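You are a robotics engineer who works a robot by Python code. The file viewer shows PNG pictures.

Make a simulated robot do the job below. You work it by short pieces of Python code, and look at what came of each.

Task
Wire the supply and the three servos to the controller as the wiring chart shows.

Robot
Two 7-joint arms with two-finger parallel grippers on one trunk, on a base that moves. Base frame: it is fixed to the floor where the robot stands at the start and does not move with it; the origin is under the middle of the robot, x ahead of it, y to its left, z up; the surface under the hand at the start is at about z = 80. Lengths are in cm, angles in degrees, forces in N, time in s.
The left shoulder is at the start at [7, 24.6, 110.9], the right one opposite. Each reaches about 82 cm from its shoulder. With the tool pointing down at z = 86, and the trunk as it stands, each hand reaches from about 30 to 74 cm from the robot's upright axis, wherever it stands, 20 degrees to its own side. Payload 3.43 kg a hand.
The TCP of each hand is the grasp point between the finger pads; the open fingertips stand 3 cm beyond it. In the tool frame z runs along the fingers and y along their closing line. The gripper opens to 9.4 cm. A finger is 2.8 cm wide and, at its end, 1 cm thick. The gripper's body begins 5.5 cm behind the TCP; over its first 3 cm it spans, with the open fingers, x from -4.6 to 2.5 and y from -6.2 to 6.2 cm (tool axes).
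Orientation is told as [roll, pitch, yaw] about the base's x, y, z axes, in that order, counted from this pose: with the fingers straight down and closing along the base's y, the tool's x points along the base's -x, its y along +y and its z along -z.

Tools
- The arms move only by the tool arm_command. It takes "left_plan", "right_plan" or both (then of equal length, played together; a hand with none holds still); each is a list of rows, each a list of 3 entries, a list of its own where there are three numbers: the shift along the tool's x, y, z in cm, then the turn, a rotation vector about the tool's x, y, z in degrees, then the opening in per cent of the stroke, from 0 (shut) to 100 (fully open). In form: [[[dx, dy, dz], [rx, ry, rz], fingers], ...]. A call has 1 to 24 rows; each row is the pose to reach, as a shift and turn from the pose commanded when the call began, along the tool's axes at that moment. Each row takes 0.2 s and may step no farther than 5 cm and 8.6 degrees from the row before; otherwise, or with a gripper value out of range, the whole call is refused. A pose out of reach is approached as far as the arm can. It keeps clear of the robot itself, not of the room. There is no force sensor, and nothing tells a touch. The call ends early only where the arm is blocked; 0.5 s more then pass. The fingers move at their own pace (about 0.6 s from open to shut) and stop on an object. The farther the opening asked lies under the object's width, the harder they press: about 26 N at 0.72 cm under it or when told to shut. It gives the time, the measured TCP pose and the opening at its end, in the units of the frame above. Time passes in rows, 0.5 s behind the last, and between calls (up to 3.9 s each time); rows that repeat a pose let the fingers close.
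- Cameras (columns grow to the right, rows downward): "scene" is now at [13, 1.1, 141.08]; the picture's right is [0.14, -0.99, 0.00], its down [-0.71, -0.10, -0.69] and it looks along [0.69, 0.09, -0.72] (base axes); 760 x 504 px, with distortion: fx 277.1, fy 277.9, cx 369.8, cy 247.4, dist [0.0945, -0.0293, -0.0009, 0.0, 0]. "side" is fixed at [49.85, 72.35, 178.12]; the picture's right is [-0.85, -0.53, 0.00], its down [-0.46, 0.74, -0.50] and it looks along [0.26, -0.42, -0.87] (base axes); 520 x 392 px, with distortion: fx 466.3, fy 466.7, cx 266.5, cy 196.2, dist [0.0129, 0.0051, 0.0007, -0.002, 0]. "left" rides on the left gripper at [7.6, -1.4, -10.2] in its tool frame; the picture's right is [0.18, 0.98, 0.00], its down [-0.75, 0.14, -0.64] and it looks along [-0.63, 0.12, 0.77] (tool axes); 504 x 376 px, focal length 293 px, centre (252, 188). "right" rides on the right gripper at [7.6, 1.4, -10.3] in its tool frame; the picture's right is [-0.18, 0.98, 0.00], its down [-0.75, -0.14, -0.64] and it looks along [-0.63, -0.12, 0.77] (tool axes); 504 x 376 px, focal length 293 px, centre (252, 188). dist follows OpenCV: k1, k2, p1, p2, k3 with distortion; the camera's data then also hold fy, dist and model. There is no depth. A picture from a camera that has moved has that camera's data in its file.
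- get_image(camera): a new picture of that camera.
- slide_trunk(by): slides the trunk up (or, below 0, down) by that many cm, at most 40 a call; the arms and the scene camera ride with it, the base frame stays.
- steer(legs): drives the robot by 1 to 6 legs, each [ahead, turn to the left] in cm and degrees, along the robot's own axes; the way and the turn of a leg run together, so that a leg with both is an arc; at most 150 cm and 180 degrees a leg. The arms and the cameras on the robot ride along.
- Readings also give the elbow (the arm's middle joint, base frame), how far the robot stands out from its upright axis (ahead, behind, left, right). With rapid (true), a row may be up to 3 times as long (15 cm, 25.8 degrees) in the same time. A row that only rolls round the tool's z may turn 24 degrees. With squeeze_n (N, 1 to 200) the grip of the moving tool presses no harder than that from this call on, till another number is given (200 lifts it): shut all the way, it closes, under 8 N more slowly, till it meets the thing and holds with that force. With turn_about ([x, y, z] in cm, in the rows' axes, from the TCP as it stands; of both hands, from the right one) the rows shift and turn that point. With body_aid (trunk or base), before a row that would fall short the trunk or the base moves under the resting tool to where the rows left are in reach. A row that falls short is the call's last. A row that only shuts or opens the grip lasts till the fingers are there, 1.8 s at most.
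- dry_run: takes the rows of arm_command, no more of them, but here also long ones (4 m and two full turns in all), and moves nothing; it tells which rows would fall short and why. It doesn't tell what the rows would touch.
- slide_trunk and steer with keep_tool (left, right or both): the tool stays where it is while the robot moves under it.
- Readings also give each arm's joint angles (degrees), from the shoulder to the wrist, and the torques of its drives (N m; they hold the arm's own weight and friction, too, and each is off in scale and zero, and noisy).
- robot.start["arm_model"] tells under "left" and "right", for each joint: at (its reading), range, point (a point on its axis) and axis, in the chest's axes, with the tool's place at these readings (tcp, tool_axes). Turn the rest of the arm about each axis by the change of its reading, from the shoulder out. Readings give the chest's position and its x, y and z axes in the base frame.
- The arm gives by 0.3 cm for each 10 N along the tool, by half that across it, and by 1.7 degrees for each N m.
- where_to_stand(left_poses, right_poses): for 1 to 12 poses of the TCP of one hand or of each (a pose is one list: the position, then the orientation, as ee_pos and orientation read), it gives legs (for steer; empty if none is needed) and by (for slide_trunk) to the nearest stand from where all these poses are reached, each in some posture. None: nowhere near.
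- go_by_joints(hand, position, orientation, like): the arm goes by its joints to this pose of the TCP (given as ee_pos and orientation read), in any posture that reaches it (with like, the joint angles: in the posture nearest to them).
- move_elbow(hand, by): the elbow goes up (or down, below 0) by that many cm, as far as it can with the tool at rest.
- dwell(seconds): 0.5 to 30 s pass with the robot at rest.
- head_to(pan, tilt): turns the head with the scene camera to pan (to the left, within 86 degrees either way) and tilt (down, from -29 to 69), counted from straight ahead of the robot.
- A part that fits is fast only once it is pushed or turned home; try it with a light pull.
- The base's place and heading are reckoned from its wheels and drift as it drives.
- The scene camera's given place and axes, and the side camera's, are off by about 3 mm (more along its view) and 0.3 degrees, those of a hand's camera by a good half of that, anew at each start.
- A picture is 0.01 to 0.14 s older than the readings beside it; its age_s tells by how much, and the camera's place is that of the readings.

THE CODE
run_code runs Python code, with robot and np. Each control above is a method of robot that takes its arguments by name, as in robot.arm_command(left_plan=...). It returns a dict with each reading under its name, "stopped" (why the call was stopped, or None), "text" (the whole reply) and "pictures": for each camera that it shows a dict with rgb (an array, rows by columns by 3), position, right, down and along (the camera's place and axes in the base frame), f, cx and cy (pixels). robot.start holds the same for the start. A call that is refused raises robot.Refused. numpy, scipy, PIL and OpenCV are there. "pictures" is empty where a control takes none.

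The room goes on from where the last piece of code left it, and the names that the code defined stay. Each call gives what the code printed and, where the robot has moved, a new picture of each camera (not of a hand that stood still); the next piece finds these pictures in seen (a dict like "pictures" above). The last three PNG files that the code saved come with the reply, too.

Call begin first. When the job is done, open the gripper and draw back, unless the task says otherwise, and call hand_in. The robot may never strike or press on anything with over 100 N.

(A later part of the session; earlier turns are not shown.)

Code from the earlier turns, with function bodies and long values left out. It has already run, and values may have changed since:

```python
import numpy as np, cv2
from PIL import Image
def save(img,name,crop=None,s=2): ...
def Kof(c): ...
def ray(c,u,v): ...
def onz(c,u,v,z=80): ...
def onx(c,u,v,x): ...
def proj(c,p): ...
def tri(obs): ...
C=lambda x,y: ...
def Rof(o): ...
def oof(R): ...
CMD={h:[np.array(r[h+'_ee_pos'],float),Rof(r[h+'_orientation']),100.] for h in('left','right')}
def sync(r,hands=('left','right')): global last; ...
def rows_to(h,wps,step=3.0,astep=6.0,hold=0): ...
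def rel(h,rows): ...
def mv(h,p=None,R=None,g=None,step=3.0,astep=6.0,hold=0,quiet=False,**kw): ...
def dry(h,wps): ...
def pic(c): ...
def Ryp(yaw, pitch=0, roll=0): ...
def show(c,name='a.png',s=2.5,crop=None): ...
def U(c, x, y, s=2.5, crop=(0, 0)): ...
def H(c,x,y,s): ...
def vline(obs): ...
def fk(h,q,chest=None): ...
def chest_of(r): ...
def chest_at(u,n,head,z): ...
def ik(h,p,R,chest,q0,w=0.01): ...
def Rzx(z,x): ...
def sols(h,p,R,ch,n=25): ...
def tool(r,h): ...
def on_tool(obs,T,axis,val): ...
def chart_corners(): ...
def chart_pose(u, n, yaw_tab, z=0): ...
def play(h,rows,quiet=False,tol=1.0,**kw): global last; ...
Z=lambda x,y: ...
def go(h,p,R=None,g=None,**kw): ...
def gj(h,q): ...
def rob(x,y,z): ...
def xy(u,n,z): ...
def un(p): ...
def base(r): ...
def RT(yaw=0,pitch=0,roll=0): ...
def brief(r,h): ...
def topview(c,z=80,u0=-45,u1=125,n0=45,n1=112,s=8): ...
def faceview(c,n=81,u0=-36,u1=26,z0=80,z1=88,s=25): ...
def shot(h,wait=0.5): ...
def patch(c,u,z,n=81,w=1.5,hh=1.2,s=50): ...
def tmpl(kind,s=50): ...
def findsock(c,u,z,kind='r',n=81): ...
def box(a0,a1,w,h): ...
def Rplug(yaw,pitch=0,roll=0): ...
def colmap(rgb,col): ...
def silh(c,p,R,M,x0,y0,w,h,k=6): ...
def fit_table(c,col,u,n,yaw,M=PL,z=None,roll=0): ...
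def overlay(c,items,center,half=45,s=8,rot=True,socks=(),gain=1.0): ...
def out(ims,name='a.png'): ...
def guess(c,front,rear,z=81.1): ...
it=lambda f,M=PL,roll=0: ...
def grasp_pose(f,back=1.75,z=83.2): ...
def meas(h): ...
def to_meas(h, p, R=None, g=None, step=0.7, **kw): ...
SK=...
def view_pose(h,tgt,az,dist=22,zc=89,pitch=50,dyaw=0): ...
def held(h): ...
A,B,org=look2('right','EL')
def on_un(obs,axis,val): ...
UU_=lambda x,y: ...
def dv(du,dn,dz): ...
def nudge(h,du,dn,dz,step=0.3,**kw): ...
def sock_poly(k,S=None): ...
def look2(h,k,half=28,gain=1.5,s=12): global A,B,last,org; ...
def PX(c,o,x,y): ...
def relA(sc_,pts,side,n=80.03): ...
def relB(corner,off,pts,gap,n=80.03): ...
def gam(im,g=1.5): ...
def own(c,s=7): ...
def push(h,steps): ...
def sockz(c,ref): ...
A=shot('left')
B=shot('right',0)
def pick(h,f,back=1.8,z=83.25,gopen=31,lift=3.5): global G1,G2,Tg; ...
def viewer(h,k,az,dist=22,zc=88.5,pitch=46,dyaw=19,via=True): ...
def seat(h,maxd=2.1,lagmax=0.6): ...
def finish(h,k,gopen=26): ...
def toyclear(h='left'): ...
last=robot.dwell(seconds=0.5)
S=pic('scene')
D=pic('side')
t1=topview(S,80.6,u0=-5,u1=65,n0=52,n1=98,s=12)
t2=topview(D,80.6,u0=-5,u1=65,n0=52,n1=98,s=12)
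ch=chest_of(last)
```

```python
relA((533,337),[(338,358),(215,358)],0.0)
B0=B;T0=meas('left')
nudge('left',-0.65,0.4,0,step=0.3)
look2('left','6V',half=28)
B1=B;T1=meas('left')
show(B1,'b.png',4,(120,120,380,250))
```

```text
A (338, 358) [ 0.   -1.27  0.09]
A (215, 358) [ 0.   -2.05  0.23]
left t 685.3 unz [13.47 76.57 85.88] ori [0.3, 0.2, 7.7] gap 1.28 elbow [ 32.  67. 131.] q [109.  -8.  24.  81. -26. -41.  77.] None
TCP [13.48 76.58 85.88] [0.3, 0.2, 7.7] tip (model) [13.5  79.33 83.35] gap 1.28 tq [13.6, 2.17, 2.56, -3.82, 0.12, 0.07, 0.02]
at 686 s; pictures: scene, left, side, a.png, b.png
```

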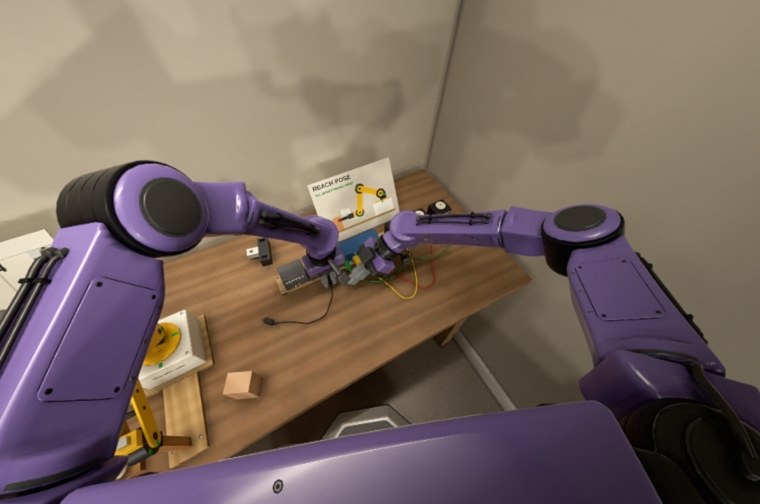

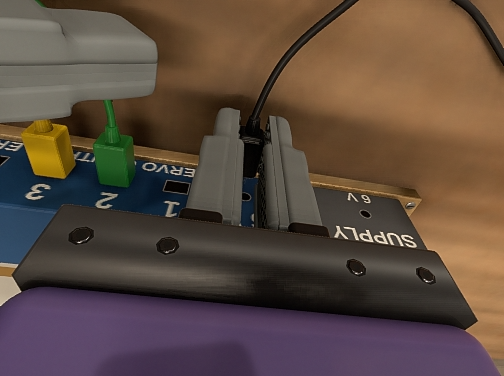

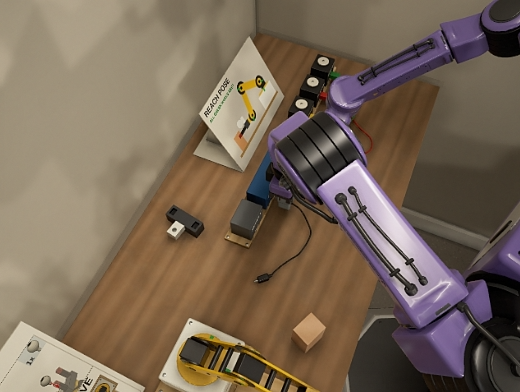

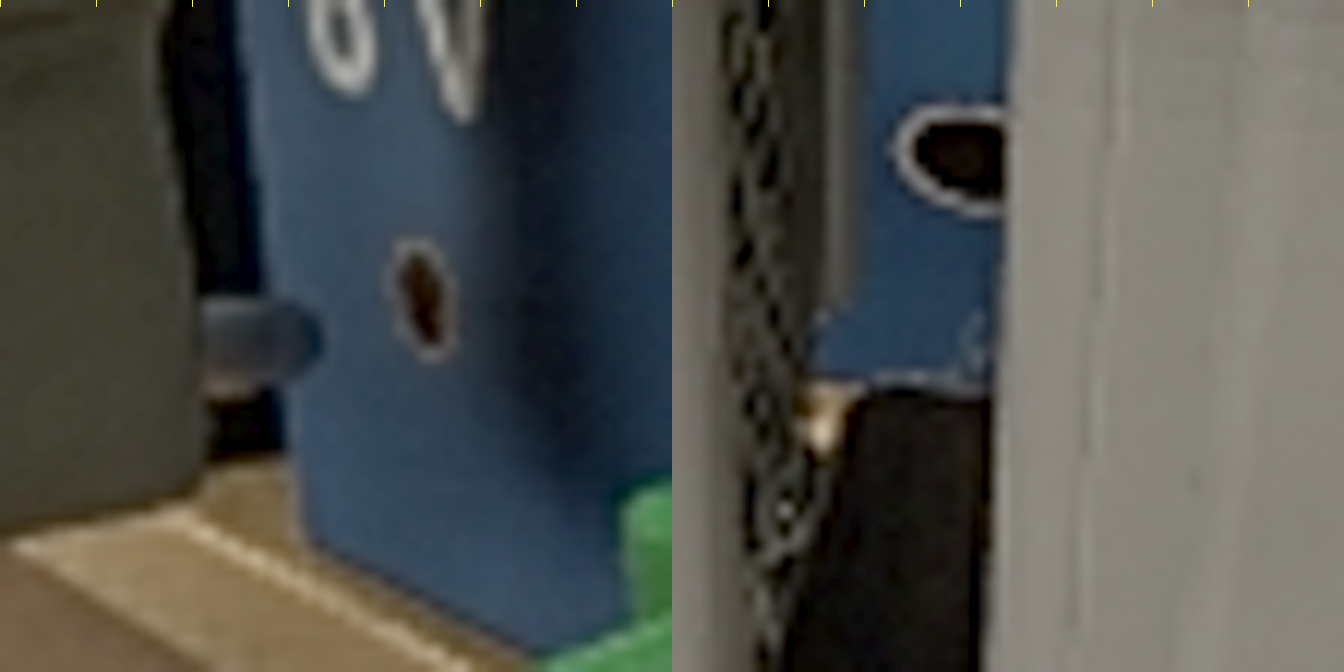

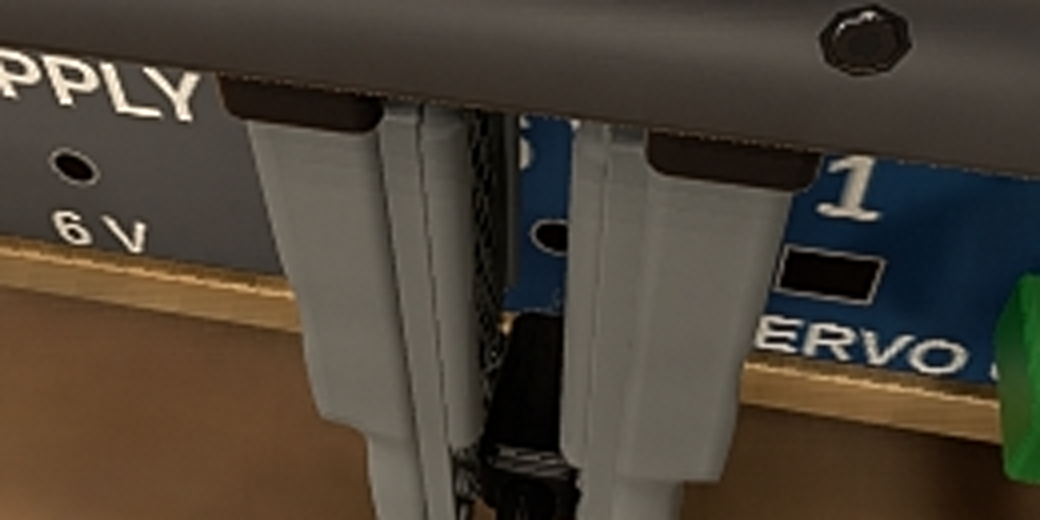

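```python
nf=80.05
def Bp(x,y,n): return on_un(PX(B,org[1],x,y),1,n)
print('jack L',Bp(898,150,nf),'top',Bp(965,108,nf),'bot',Bp(987,212,nf),'c',Bp(976,160,nf))
print('pin left',Bp(958,352,78.9),Bp(953,380,78.6),'body left',Bp(850,410,78.1),Bp(815,600,76.9))
crb=(120,120,380,250)
print('sock1',on_un(U(B1,830,274,4,crb),1,nf),'SUP',on_un(U(B1,73,167,4,crb),1,nf))
for k,kind in(('1','r'),('SUP','c')): print(k,findsock(B0,SK[k][0],83.4,kind,nf)[1:],findsock(B1,SK[k][0],83.4,kind,nf)[1:])
relA((424,300),[(322,340),(205,348)],-0.6)
print('jack by A',on_un(PX(A,org[0],424,300),1,nf))
```

```text
jack L [14.12 80.05 83.56] top [13.8  80.05 83.93] bot [13.68 80.05 83.19] c [13.74 80.05 83.57]
pin left [13.62 78.9  83.53] [13.59 78.6  83.71] body left [13.97 78.1  84.04] [13.87 76.9  84.32]
sock1 [ 9.86 80.05 83.61] SUP [21.23 80.05 83.59]
1 (0.8533374071121216, (np.float64(9.82), np.float64(83.52000000000001))) (0.742662787437439, (np.float64(9.879999999999999), np.float64(83.58000000000001)))
SUP (0.668942928314209, (np.float64(21.299999999999997), np.float64(83.54))) (0.5664529204368591, (np.float64(21.299999999999997), np.float64(83.60000000000001)))
A (322, 340) [-0.6  -0.98  0.03]
A (205, 348) [-0.6  -1.71  0.12]
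jack by A [13.23 80.05 83.48]
at 686 s; pictures: none, as the robot has not moved
```

```python
nudge('left',0.42,0.45,0.0,step=0.2)
look2('left','6V',half=28)
def ucheck(ref='1',kind='r',d=3.89):
    s=findsock(B,SK[ref][0]-0.15,83.5,kind,nf);print('ref',s[1:],'-> jack u',s[2][0]+d)
ucheck();print(findsock(B,21.3,83.5,'c',nf)[1:])
```

```text
left t 687.0 unz [13.86 77.08 86.03] ori [0.3, 0.2, 7.8] gap 1.28 elbow [ 32.  67. 131.] q [109.  -7.  23.  80. -26. -41.  76.] None
TCP [13.86 77.06 86.02] [0.3, 0.2, 7.8] tip (model) [13.89 79.8  83.49] gap 1.28 tq [13.99, 1.75, 2.42, -3.95, 0.02, 0.03, -0.05]
ref (0.8531142473220825, (np.float64(9.75), np.float64(83.42))) -> jack u 13.64
(0.7874614596366882, (np.float64(21.18), np.float64(83.44)))
at 687 s; pictures: scene, left, side, a.png
```

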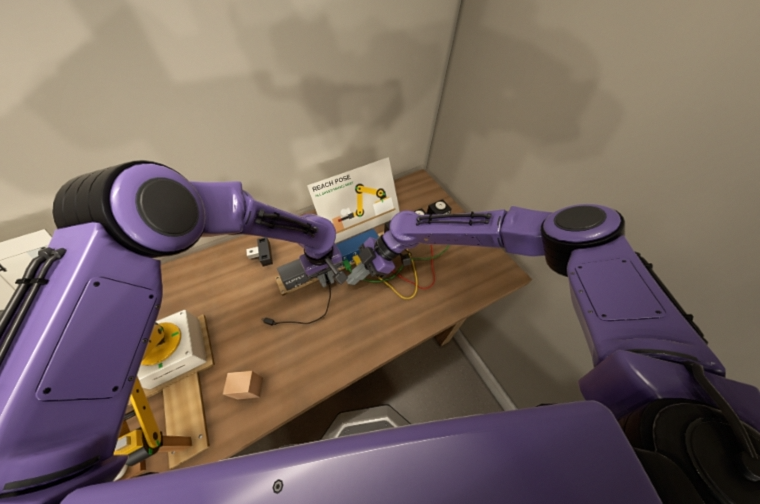

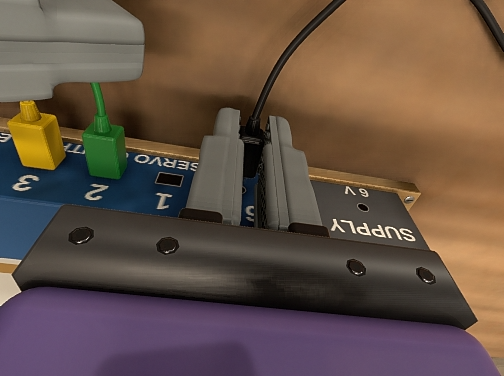

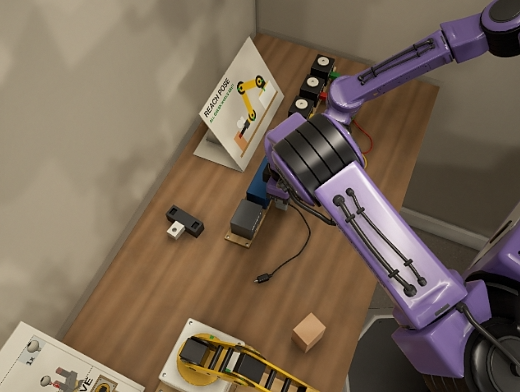

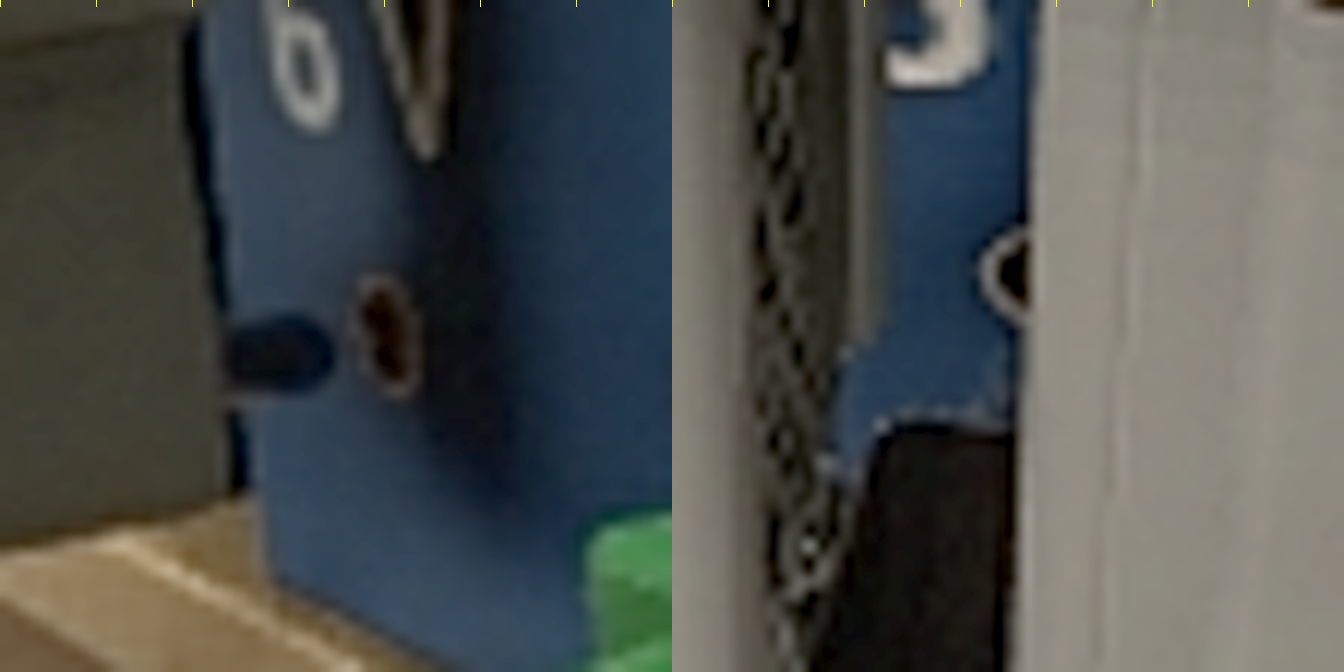

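```python
print('jack L',Bp(986,272,nf),'body left',Bp(872,445,78.6), 'expected pin centre u', un(meas('left')[0])[0]-0.14)
relA((386,335),[(336,356),(230,360)],0.0)
```

```text
jack L [14.02 80.05 83.42] body left [14.28 78.6  83.87] expected pin centre u 13.718243567747946
A (336, 356) [ 0.   -0.34 -0.07]
A (230, 360) [ 0.   -1.03  0.03]
at 687 s; pictures: none, as the robot has not moved
```

```python
s=on_un(PX(A,org[0],386,335),1,nf);print(s)
ims=[]
for k in range(4): ims.append(pic('right')['rgb'].astype(float))
Aa=dict(A);Aa['rgb']=np.mean(ims,0).astype(np.uint8)
cen=xy(s[0],s[1]-0.5,s[2])
lines=[[xy(s[0],s[1]-1.3,s[2]+dz),xy(s[0],s[1],s[2]+dz)] for dz in(-0.25,0.25)]
out([overlay(Aa,[],cen,16,20,gain=2.0),overlay(Aa,[],cen,16,20,socks=lines,gain=2.0)])
```

```text
[13.23 80.05 83.49]
at 687 s; pictures: a.png
```

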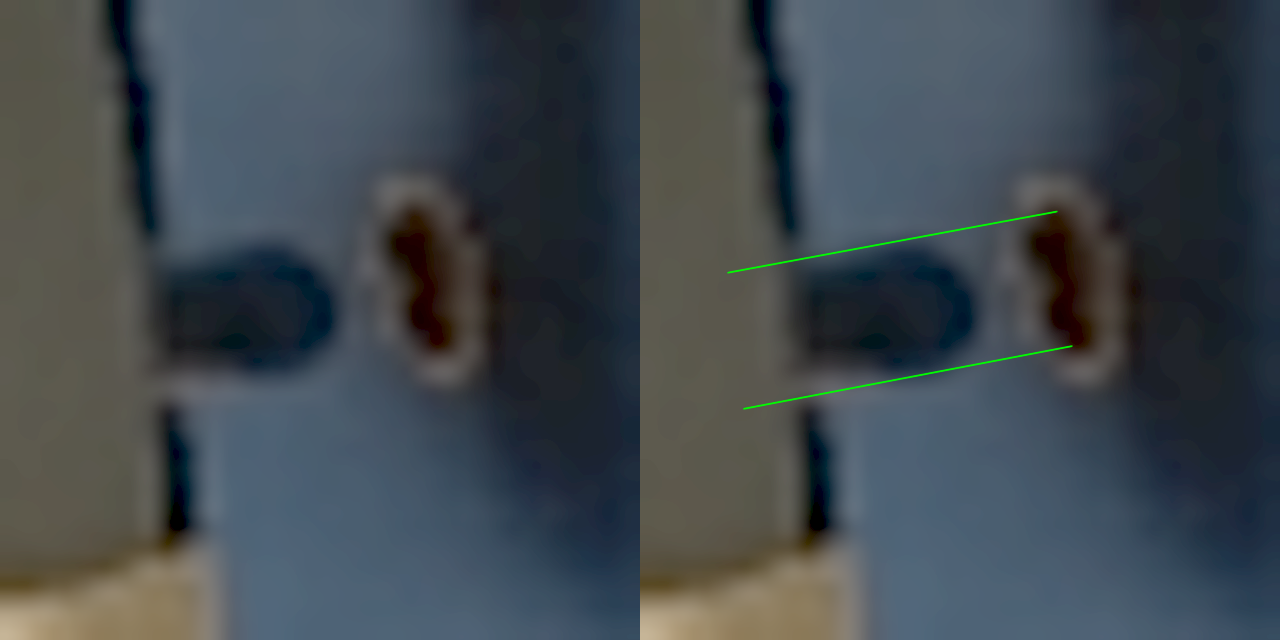

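```python
nudge('left',-0.02,0,0.04,step=0.2)
push('left',[0.4,0.35])
look2('left','6V',half=28)
```

```text
left t 687.9 unz [13.72 77.09 85.97] ori [0.3, 0.2, 7.7] gap 1.28 elbow [ 32.  67. 131.] q [109.  -7.  23.  80. -26. -41.  76.] None
cmd [13.8  77.4  86.13] meas [13.8  77.42 85.93] [0.3, 0.2, 7.7] tq [14.22, 2.34, 2.17, -3.77, 0.07, 0.13, -0.04] 1.28
cmd [13.8  77.75 86.13] meas [13.82 77.65 86.04] [0.3, 0.4, 7.8] tq [14.01, 2.16, 1.91, -5.18, -0.45, 0.29, -0.08] 1.28
TCP [13.82 77.65 86.04] [0.2, 0.3, 7.7] tip (model) [13.85 80.38 83.5 ] gap 1.28 tq [14.24, 2.28, 1.88, -5.49, -0.38, 0.18, 0.0]
at 690 s; pictures: scene, left, side, a.png
```

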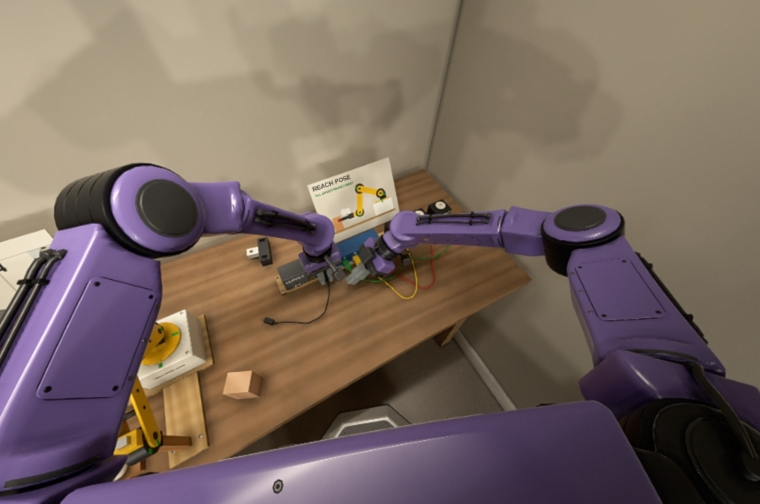

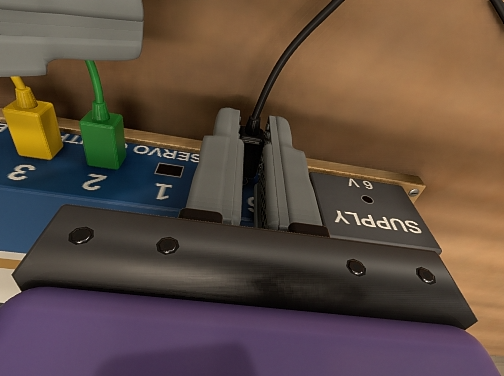

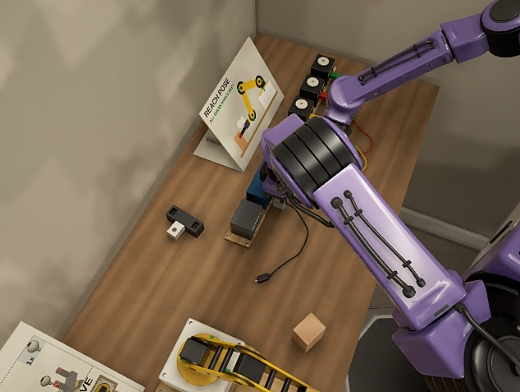

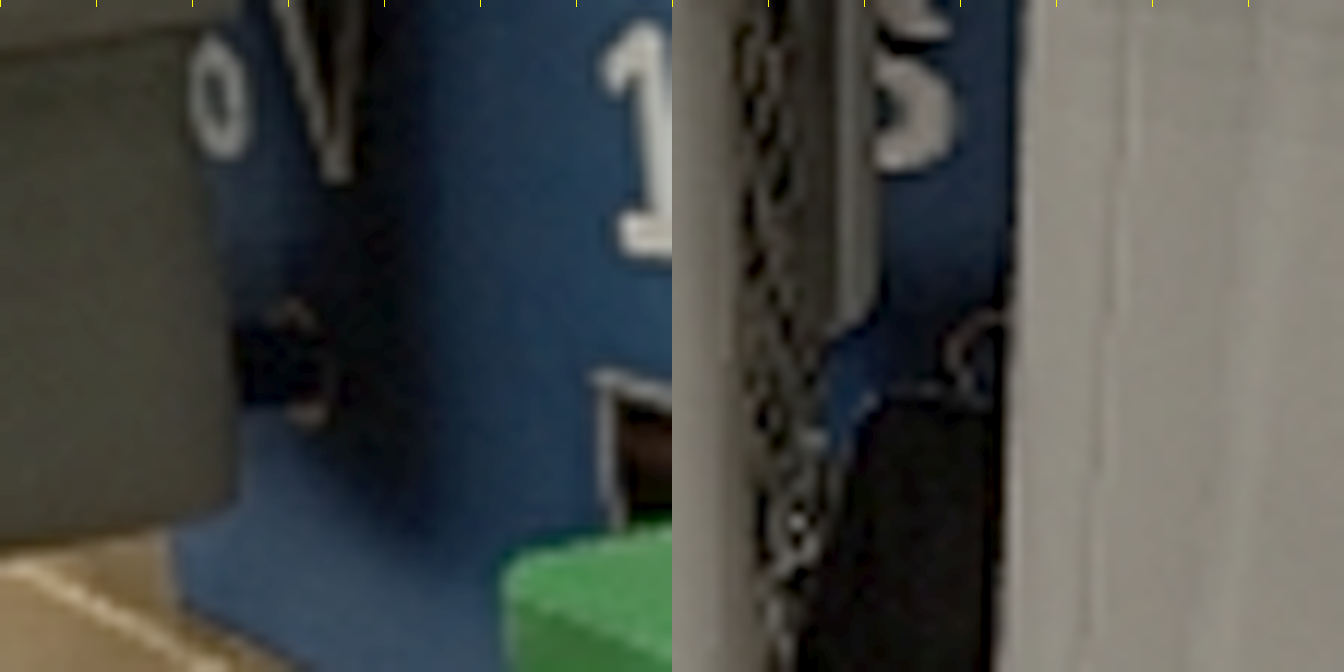

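```python
seat('left',lagmax=0.65)
look2('left','6V',half=28,gain=2);brief(last,'left')
```

```text
cmd [13.8  78.05 86.13] meas [13.82 77.73 85.88] [0.1, 0.6, 7.8] tq [16.24, 3.7, 1.56, -5.91, -0.78, 0.29, 0.02] 1.28
cmd [13.8  78.35 86.13] meas [13.74 77.8  86.  ] [0.2, 0.7, 7.8] tq [16.32, 4.31, 1.53, -7.69, -1.16, 0.37, -0.03] 1.28
cmd [13.8  78.65 86.13] meas [13.85 77.94 85.94] [0.3, 0.9, 7.7] tq [17.83, 5.74, 0.12, -9.61, -1.91, 0.57, -0.02] 1.28
cmd [13.8  78.95 86.13] meas [13.88 78.25 85.94] [0.3, 0.9, 7.7] tq [19.15, 5.62, 0.52, -10.46, -1.94, 0.68, 0.0] 1.28
STOPPED/SHORT 1.0173298117547884 1.1215439228089839 t: 694.5
left_ee_pos: [74.74, 22.73, 85.94]
left_orientation: [0.3, 1.2, 7.6]
left_finger_gap: 1.28
left_joint angles: [106.3, -5.6, 24.0, 75.8, -23.6, -44.6, 73.6]
left_joint torques: [19.2, 6.72, -0.35, -11.75, -2.6, 0.88, -0.05]
left_elbow: [61.12, 39.96, 129.73]
right_ee_pos: [69.86, 14.54, 86.96]
right_orientation: [-0.3, -46.0, 92.4]
right_finger_gap: 0.0
right_joint angles: [79.2, 28.0, 63.8, 76.7, -21.7, -49.3, -79.9]
right_joint torques: [17.48, 0.38, 6.61, -0.84, 0.38, 0.12, 0.17]
right_elbow: [47.11, -14.41, 118.39]
left joints allow a turn about the tool's z of: [270.0, -110.0]
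trunk travel left (down, up): [-82.4, 1.6]
robot x, y, heading: [22.43, 27.69, -12.8]
stands out: [58.7, 27.2, 30.9, 43.9]
chest position: [22.34, 27.44, 124.59]
chest axes: [[0.9759, -0.2184, 0.0021], [0.2184, 0.9759, 0.0008], [-0.0022, -0.0004, 1.0]]
head pan, tilt: [-8.1, 55.1]
Traceback (most recent call last):
  File "code53", line 4, in push
    r=nudge(h,0,d,0,step=0.15,quiet=True)
  File "code49", line 3, in nudge
    def nudge(h,du,dn,dz,step=0.3,**kw): return mv(h,CMD[h][0]+dv(du,dn,dz),step=step,**kw)
                                                ~~^^^^^^^^^^^^^^^^^^^^^^^^^^^^^^^^^^^^^^^^^
  File "code4", line 42, in mv
    return play(h,rows_to(h,[(p,R,g)],step,astep,hold),quiet,**kw)
  File "code25", line 10, in play
    print('STOPPED/SHORT',err,aerr,r['text']); sync(r,[h]); CMD[h][2]=ch[-1][2]; raise RuntimeError('stopped')
                                                                                 ^^^^^^^^^^^^^^^^^^^^^^^^^^^^^
RuntimeError: stopped
at 694 s; pictures: scene, left, side
```

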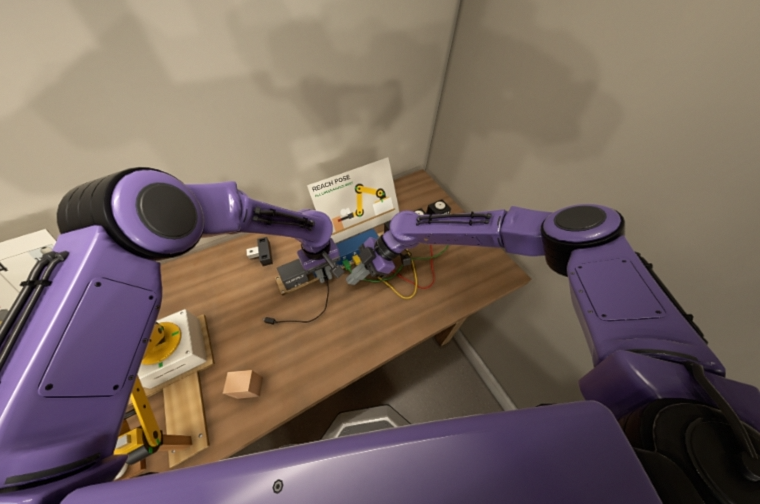

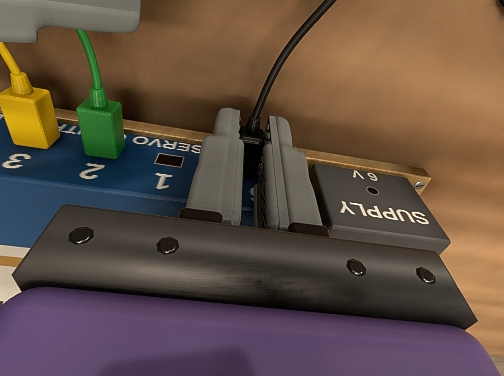

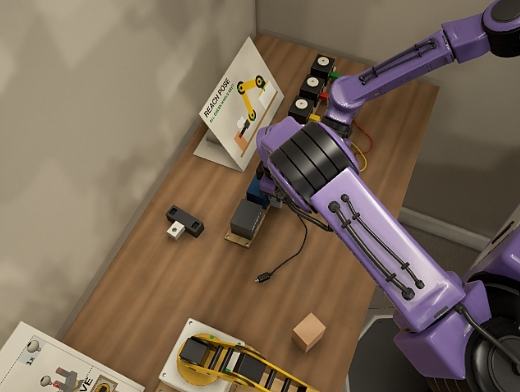

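```python
CMD['left'][0]=xy(13.8,79.25,86.13);CMD['left'][1]=Rof([0.25,0.2,7.7])
rows=[(xy(13.8,78.8,86.13),CMD['left'][1],0),(xy(13.8,78.4,86.13),CMD['left'][1],0)]
r=play('left',rows,tol=2)
print(r['left_joint torques'])
look2('left','6V',half=28,gain=2.2);brief(last,'left')
```

```text
left t 695.1 unz [13.88 78.23 85.92] ori [0.2, 0.5, 7.7] gap 1.28 elbow [ 33.  67. 130.] q [107.  -6.  24.  77. -24. -43.  74.] None
[15.72, 2.51, 1.53, -5.51, -0.65, 0.18, 0.03]
TCP [13.88 78.23 85.91] [0.2, 0.5, 7.7] tip (model) [13.9  80.96 83.36] gap 1.28 tq [15.75, 2.28, 2.33, -5.3, -0.39, 0.11, 0.0]
left t 695.6 unz [13.88 78.23 85.91] ori [0.2, 0.5, 7.7] gap 1.28 elbow [ 33.  67. 130.] q [107.  -6.  23.  77. -24. -43.  74.] None
at 696 s; pictures: scene, side, a.png
```

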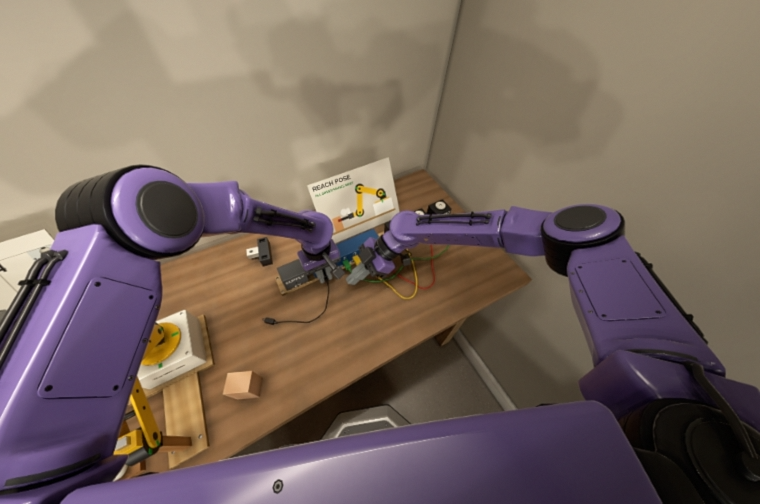

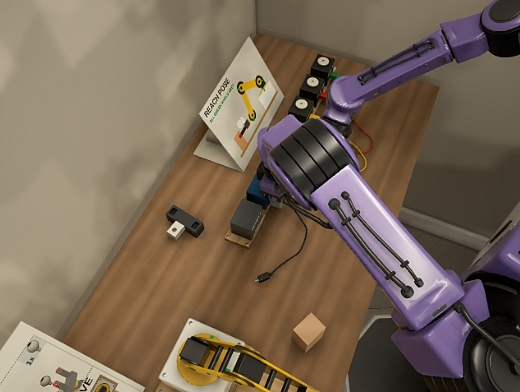

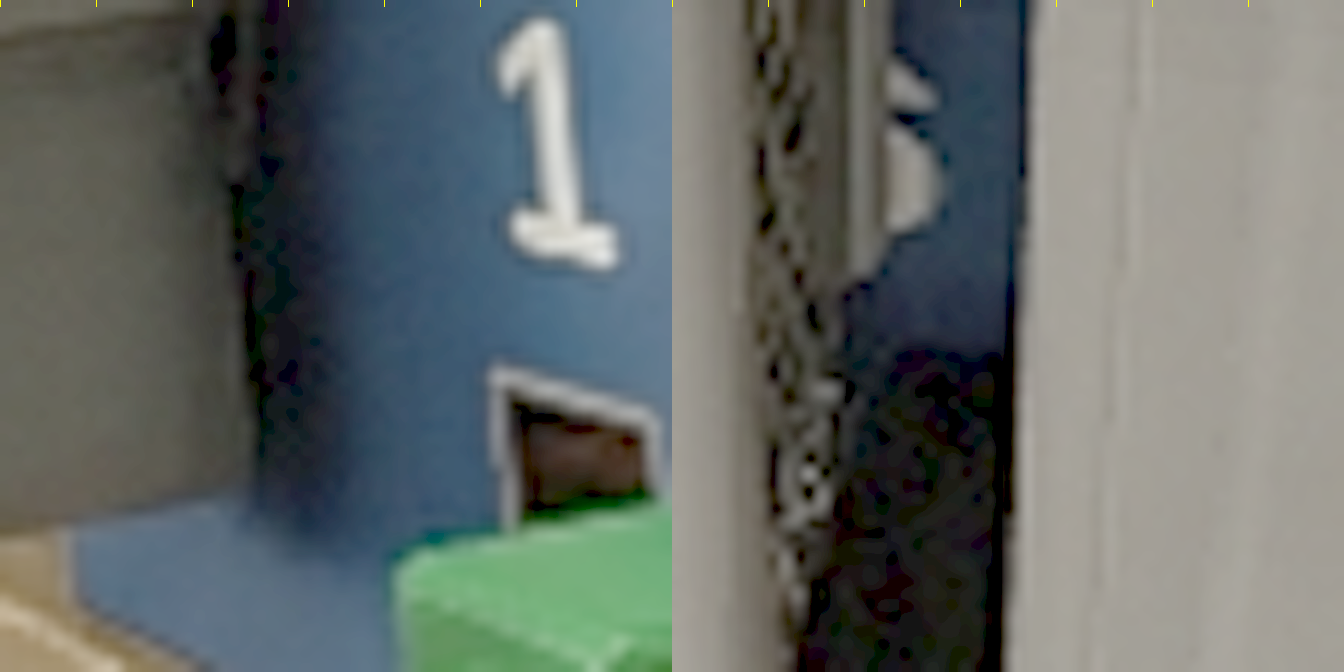

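```python
SK['6V']=[13.75,80.05,83.45];SK['SUP']=[21.25,80.05,83.47]
finish('left','6V',gopen=26)
```

```text
cmd [13.8  77.91 86.13] meas [13.89 78.2  85.89] [0.1, -0.1, 7.7] tq [13.29, 0.11, 3.04, -1.46, 0.82, -0.38, 0.05] 1.28
cmd [13.8  78.81 86.13] meas [13.9  78.24 85.93] [0.2, 0.6, 7.4] tq [17.53, 4.64, 1.55, -8.19, -1.16, 0.45, -0.02] 1.28
cmd [13.8  78.16 86.13] meas [13.89 78.21 85.9 ] [0.1, 0.0, 7.7] tq [15.23, 0.79, 3.03, -3.88, 0.44, -0.13, 0.04] 1.28
left t 703.2 unz [13.83 77.07 92.18] ori [0.2, 0.1, 7.7] gap 2.51 elbow [ 34.  66. 136.] q [118.  -4.  26.  86. -22. -45.  77.] None
at 704 s; pictures: scene, left, side, a.png
```

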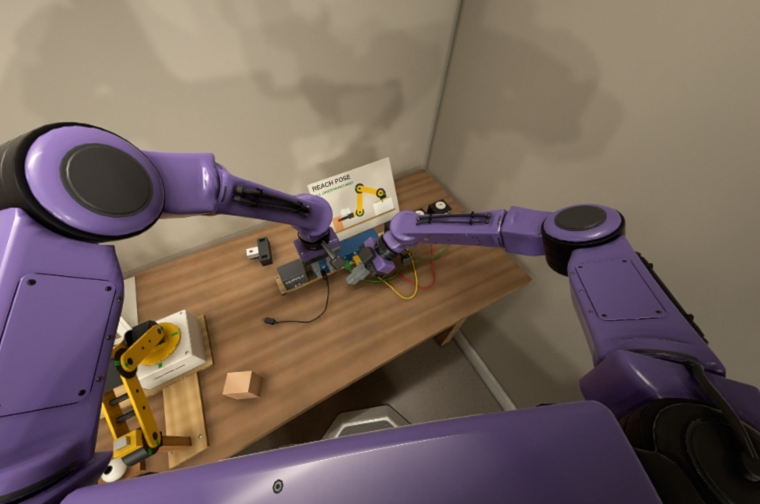

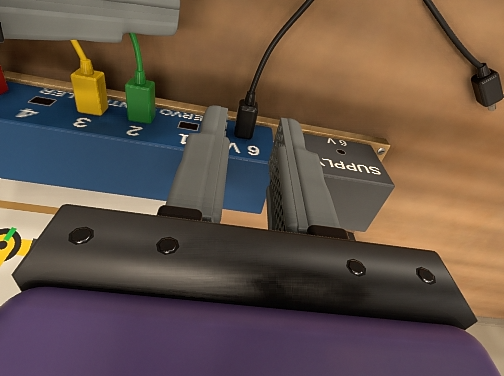

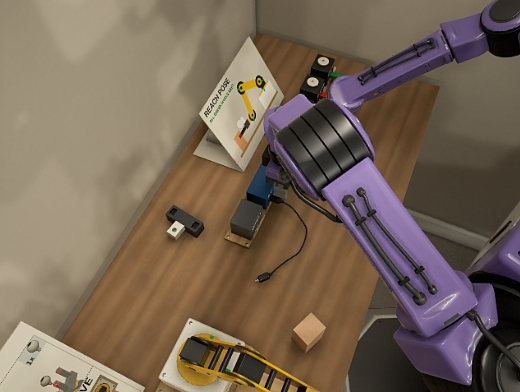

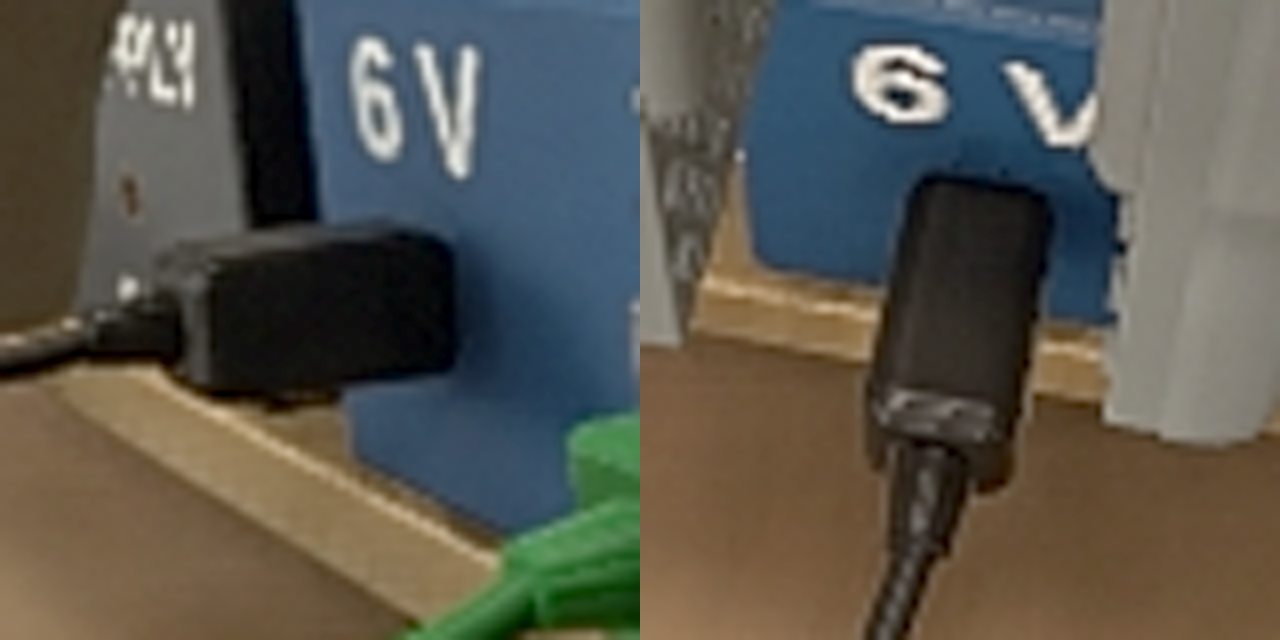

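```python
Av=pic('right');c=xy(SK['6V'][0],79,83.4);pp=proj(Av,c);o=(int(pp[0]-40),int(pp[1]-40),40,8)
print('front edge',on_un(PX(Av,o,456,305),0,13.23-0.62),'rear edge',on_un(PX(Av,o,210,330),0,13.23-0.62))
Lc=pic('left');print(guess(Lc,(Lc,490,101),(Lc,483,76),81.28))
go('right',CMD['right'][0]+dv(-5,-2,7),None,0,step=2)
gg=guess(Lc,(Lc,490,101),(Lc,483,76),81.28)
p,R=grasp_pose([gg[0],gg[1],80.65,gg[2]],1.7,87.5)
go('left',xy(24,73,93),RT(20,0),31)
go('left',p,R,31,step=2);print(toyclear())
P1=shot('left');cr=(205,190,305,320);show(P1,'a.png',7,cr)
```

```text
front edge [12.61 79.83 83.52] rear edge [12.61 77.51 83.71]
(np.float64(31.6227035459435), np.float64(75.0102263396896), np.float64(49.11354612966384))
right t 705.1 unz [ 1.44 70.45 93.85] ori [-0.3, -45.8, 92.3] gap 0.0 elbow [-24.  42. 123.] q [ 90.  40.  62.  89. -20. -54. -75.] None
left t 706.4 unz [24.08 72.77 92.68] ori [-0.6, -0.1, 27.2] gap 2.9 elbow [ 37.  64. 141.] q [132.  -1.  16. 112. -23. -26.  86.] None
left t 707.9 unz [30.33 73.92 87.31] ori [-0.2, 0.3, 56.5] gap 2.9 elbow [ 37.  66. 139.] q [124.  -1.   6. 112. -15. -15.  95.] None
15.0
at 708 s; pictures: scene, right, left, side, a.png
```

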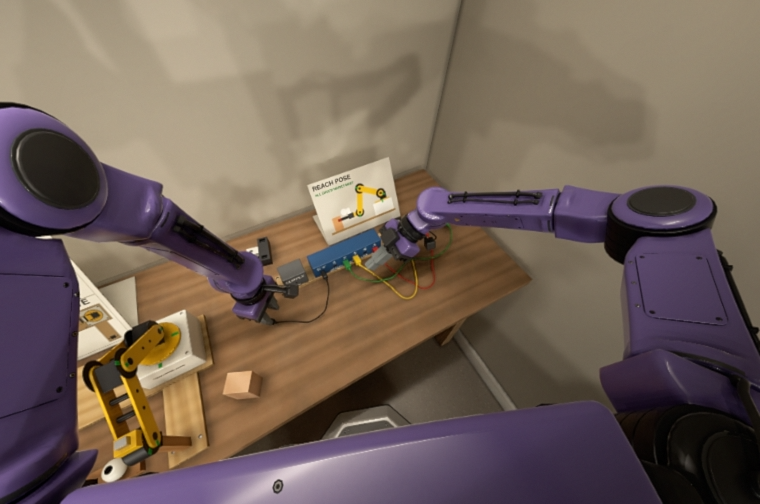

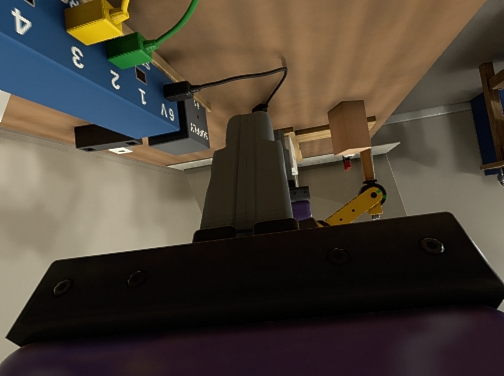

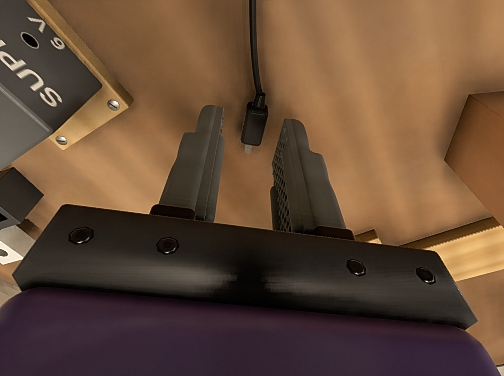

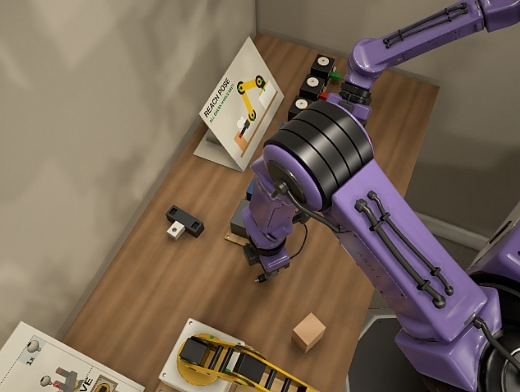

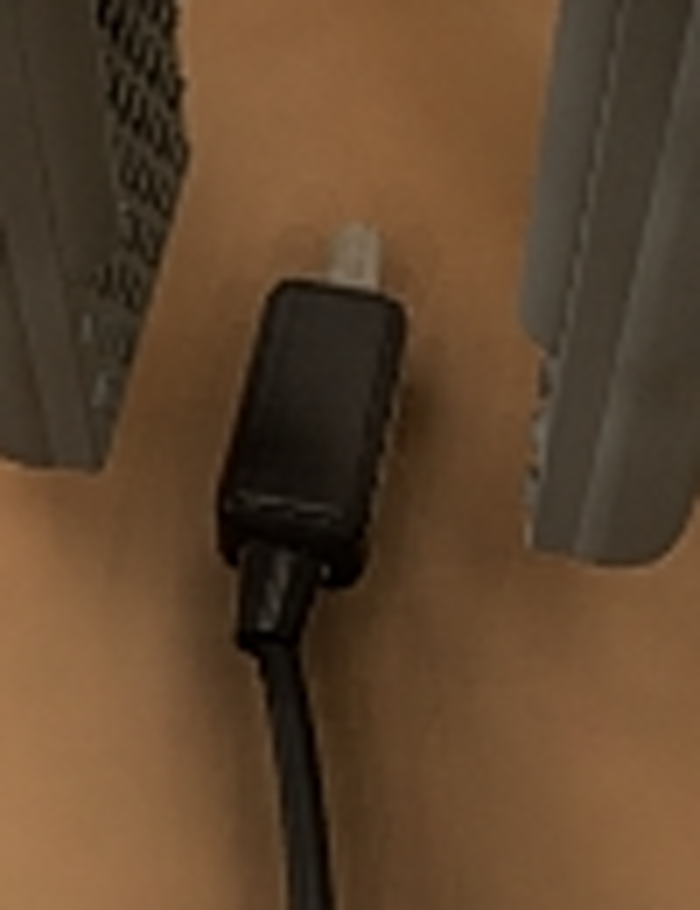

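```python
g=guess(P1,U(P1,341,291,7,cr),U(P1,286,517,7,cr),81.28);print(g)
pick('left',[g[0],g[1],80.65,g[2]],back=1.7,z=83.3,gopen=28,lift=3)
go('left',xy(26,72,86.3),RT(25,0),step=1.2,astep=5)
go('left',xy(21.4,74,86.2),RT(0,0),step=1.2,astep=5);print(toyclear())
show(pic('left'),'b.png',7,(205,150,305,280))
viewer('right','SUP',62,dist=21)
to_meas('left',xy(21.4,76.0,85.95),RT(0,0),step=0.7)
look2('left','SUP',half=28,gain=1.8)
```

```text
(np.float64(32.182392698463126), np.float64(75.17061948244435), np.float64(47.448557226995625))
left t 709.2 unz [31.09 74.16 85.64] ori [-0.1, 0.2, 54.8] gap 2.57 elbow [ 37.  67. 137.] q [121.  -0.   5. 111. -16. -13.  93.] None
left t 710.1 unz [30.85 73.98 84.07] ori [-0.1, 0.2, 54.9] gap 2.57 elbow [ 36.  67. 136.] q [118.  -1.   5. 109. -16. -12.  93.] None
left t 711.0 unz [30.8  73.89 83.3 ] ori [-0.1, 0.2, 54.9] gap 2.57 elbow [ 36.  67. 135.] q [117.  -2.   4. 108. -16. -11.  93.] None
left t 712.1 unz [30.76 73.9  83.29] ori [0.1, -0.3, 54.9] gap 1.32 elbow [ 35.  67. 135.] q [117.  -2.   4. 108. -16. -11.  93.] None
left t 713.4 unz [30.93 74.01 86.27] ori [0.1, -0.2, 54.9] gap 1.32 elbow [ 37.  66. 137.] q [122.  -0.   6. 111. -21. -14.  98.] None
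plug in tool [-1.9   0.02  2.65]
left t 715.3 unz [25.98 72.17 86.27] ori [-0.2, 0.3, 32.1] gap 1.32 elbow [ 35.  66. 137.] q [121.  -4.  12. 110. -27. -16.  88.] None
left t 716.7 unz [21.41 74.03 86.09] ori [0.0, 0.0, 7.3] gap 1.32 elbow [ 35.  67. 135.] q [117.  -3.  18. 100. -33. -26.  74.] None
21.6
right t 718.1 unz [10.87 70.51 93.83] ori [0.1, -45.9, 88.2] gap 0.0 elbow [-21.  45. 124.] q [ 93.  30.  58.  96. -27. -37. -67.] None
right t 719.8 unz [14.98 72.62 86.74] ori [0.3, -45.9, 88.3] gap 0.0 elbow [-16.  49. 119.] q [ 82.  19.  60.  82. -27. -34. -72.] None
left t 720.8 unz [21.53 76.12 85.98] ori [-0.1, 0.0, 7.3] gap 1.32 elbow [ 36.  67. 134.] q [116.  -1.  18.  96. -31. -30.  72.] None
TCP [21.53 76.14 85.96] [0.0, 0.0, 7.2] tip (model) [21.52 79.04 83.31] gap 1.32 tq [12.52, 1.26, 2.04, -3.38, 0.07, 0.07, -0.04]
at 721 s; pictures: scene, right, left, side, b.png, a.png
```

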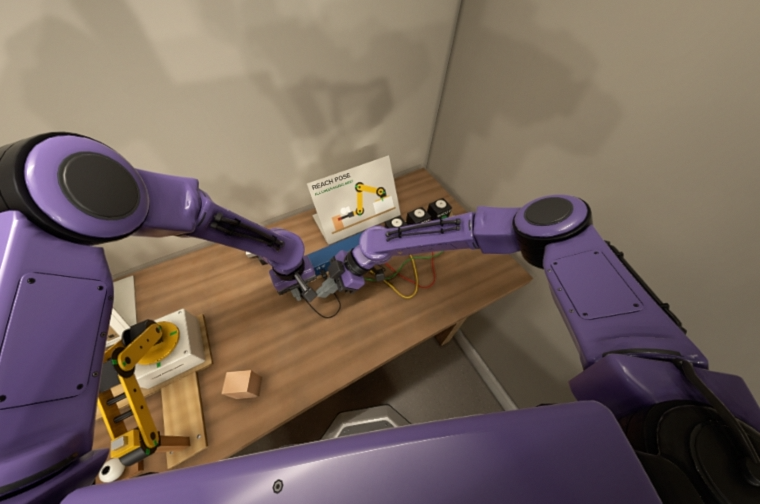

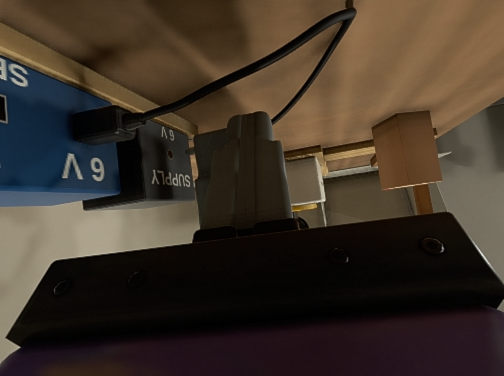

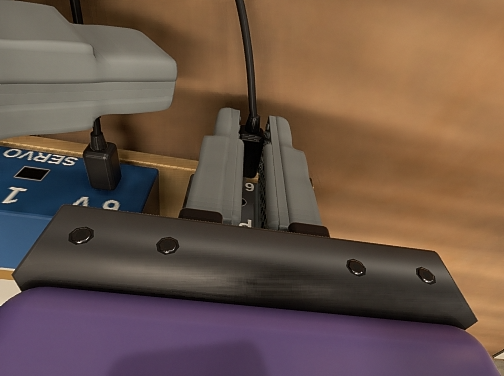

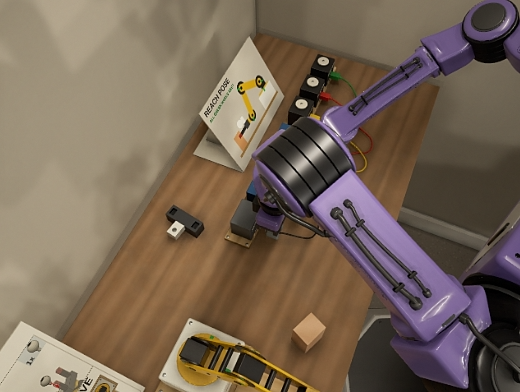

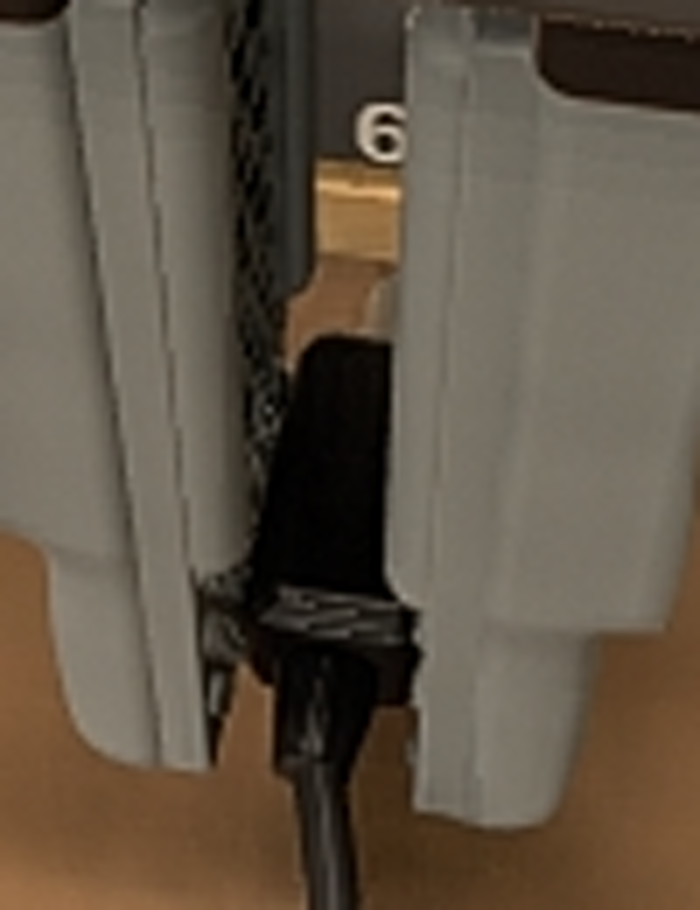

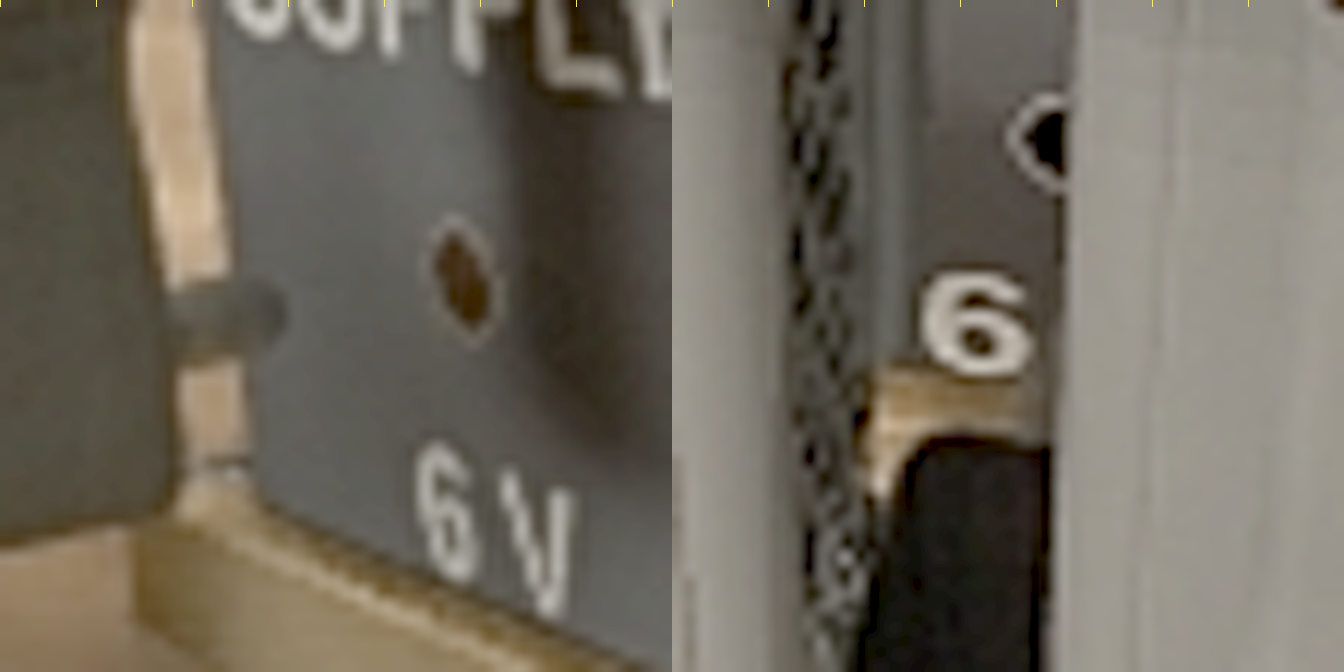

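```python
print('jack L',Bp(1013,142,nf),'body left',Bp(907,462,77.85), 'expected pin centre u', un(meas('left')[0])[0]-0.14)
relA((462,281),[(288,312),(172,325)],0.0)
def avg(c,n=4):
    ps=[pic(c) for k in range(n)];a=dict(ps[0]);a['rgb']=np.mean([x['rgb'].astype(float) for x in ps],0).astype(np.uint8);return a
Aa=avg('right')
cr=(345,215,455,290);im=cv2.rotate(Aa['rgb'],cv2.ROTATE_180)[cr[1]:cr[3],cr[0]:cr[2]]
im=cv2.resize(im,None,fx=10,fy=10,interpolation=cv2.INTER_CUBIC);im=(255*np.clip(im/255.*1.6,0,1)**0.5).astype(np.uint8);Image.fromarray(im).save('b.png')
```

```text
jack L [21.65 80.05 83.4 ] body left [21.76 77.85 83.6 ] expected pin centre u 21.390572207494664
A (288, 312) [ 0.   -1.17  0.03]
A (172, 325) [ 0.   -1.92  0.1 ]
at 721 s; pictures: b.png
```

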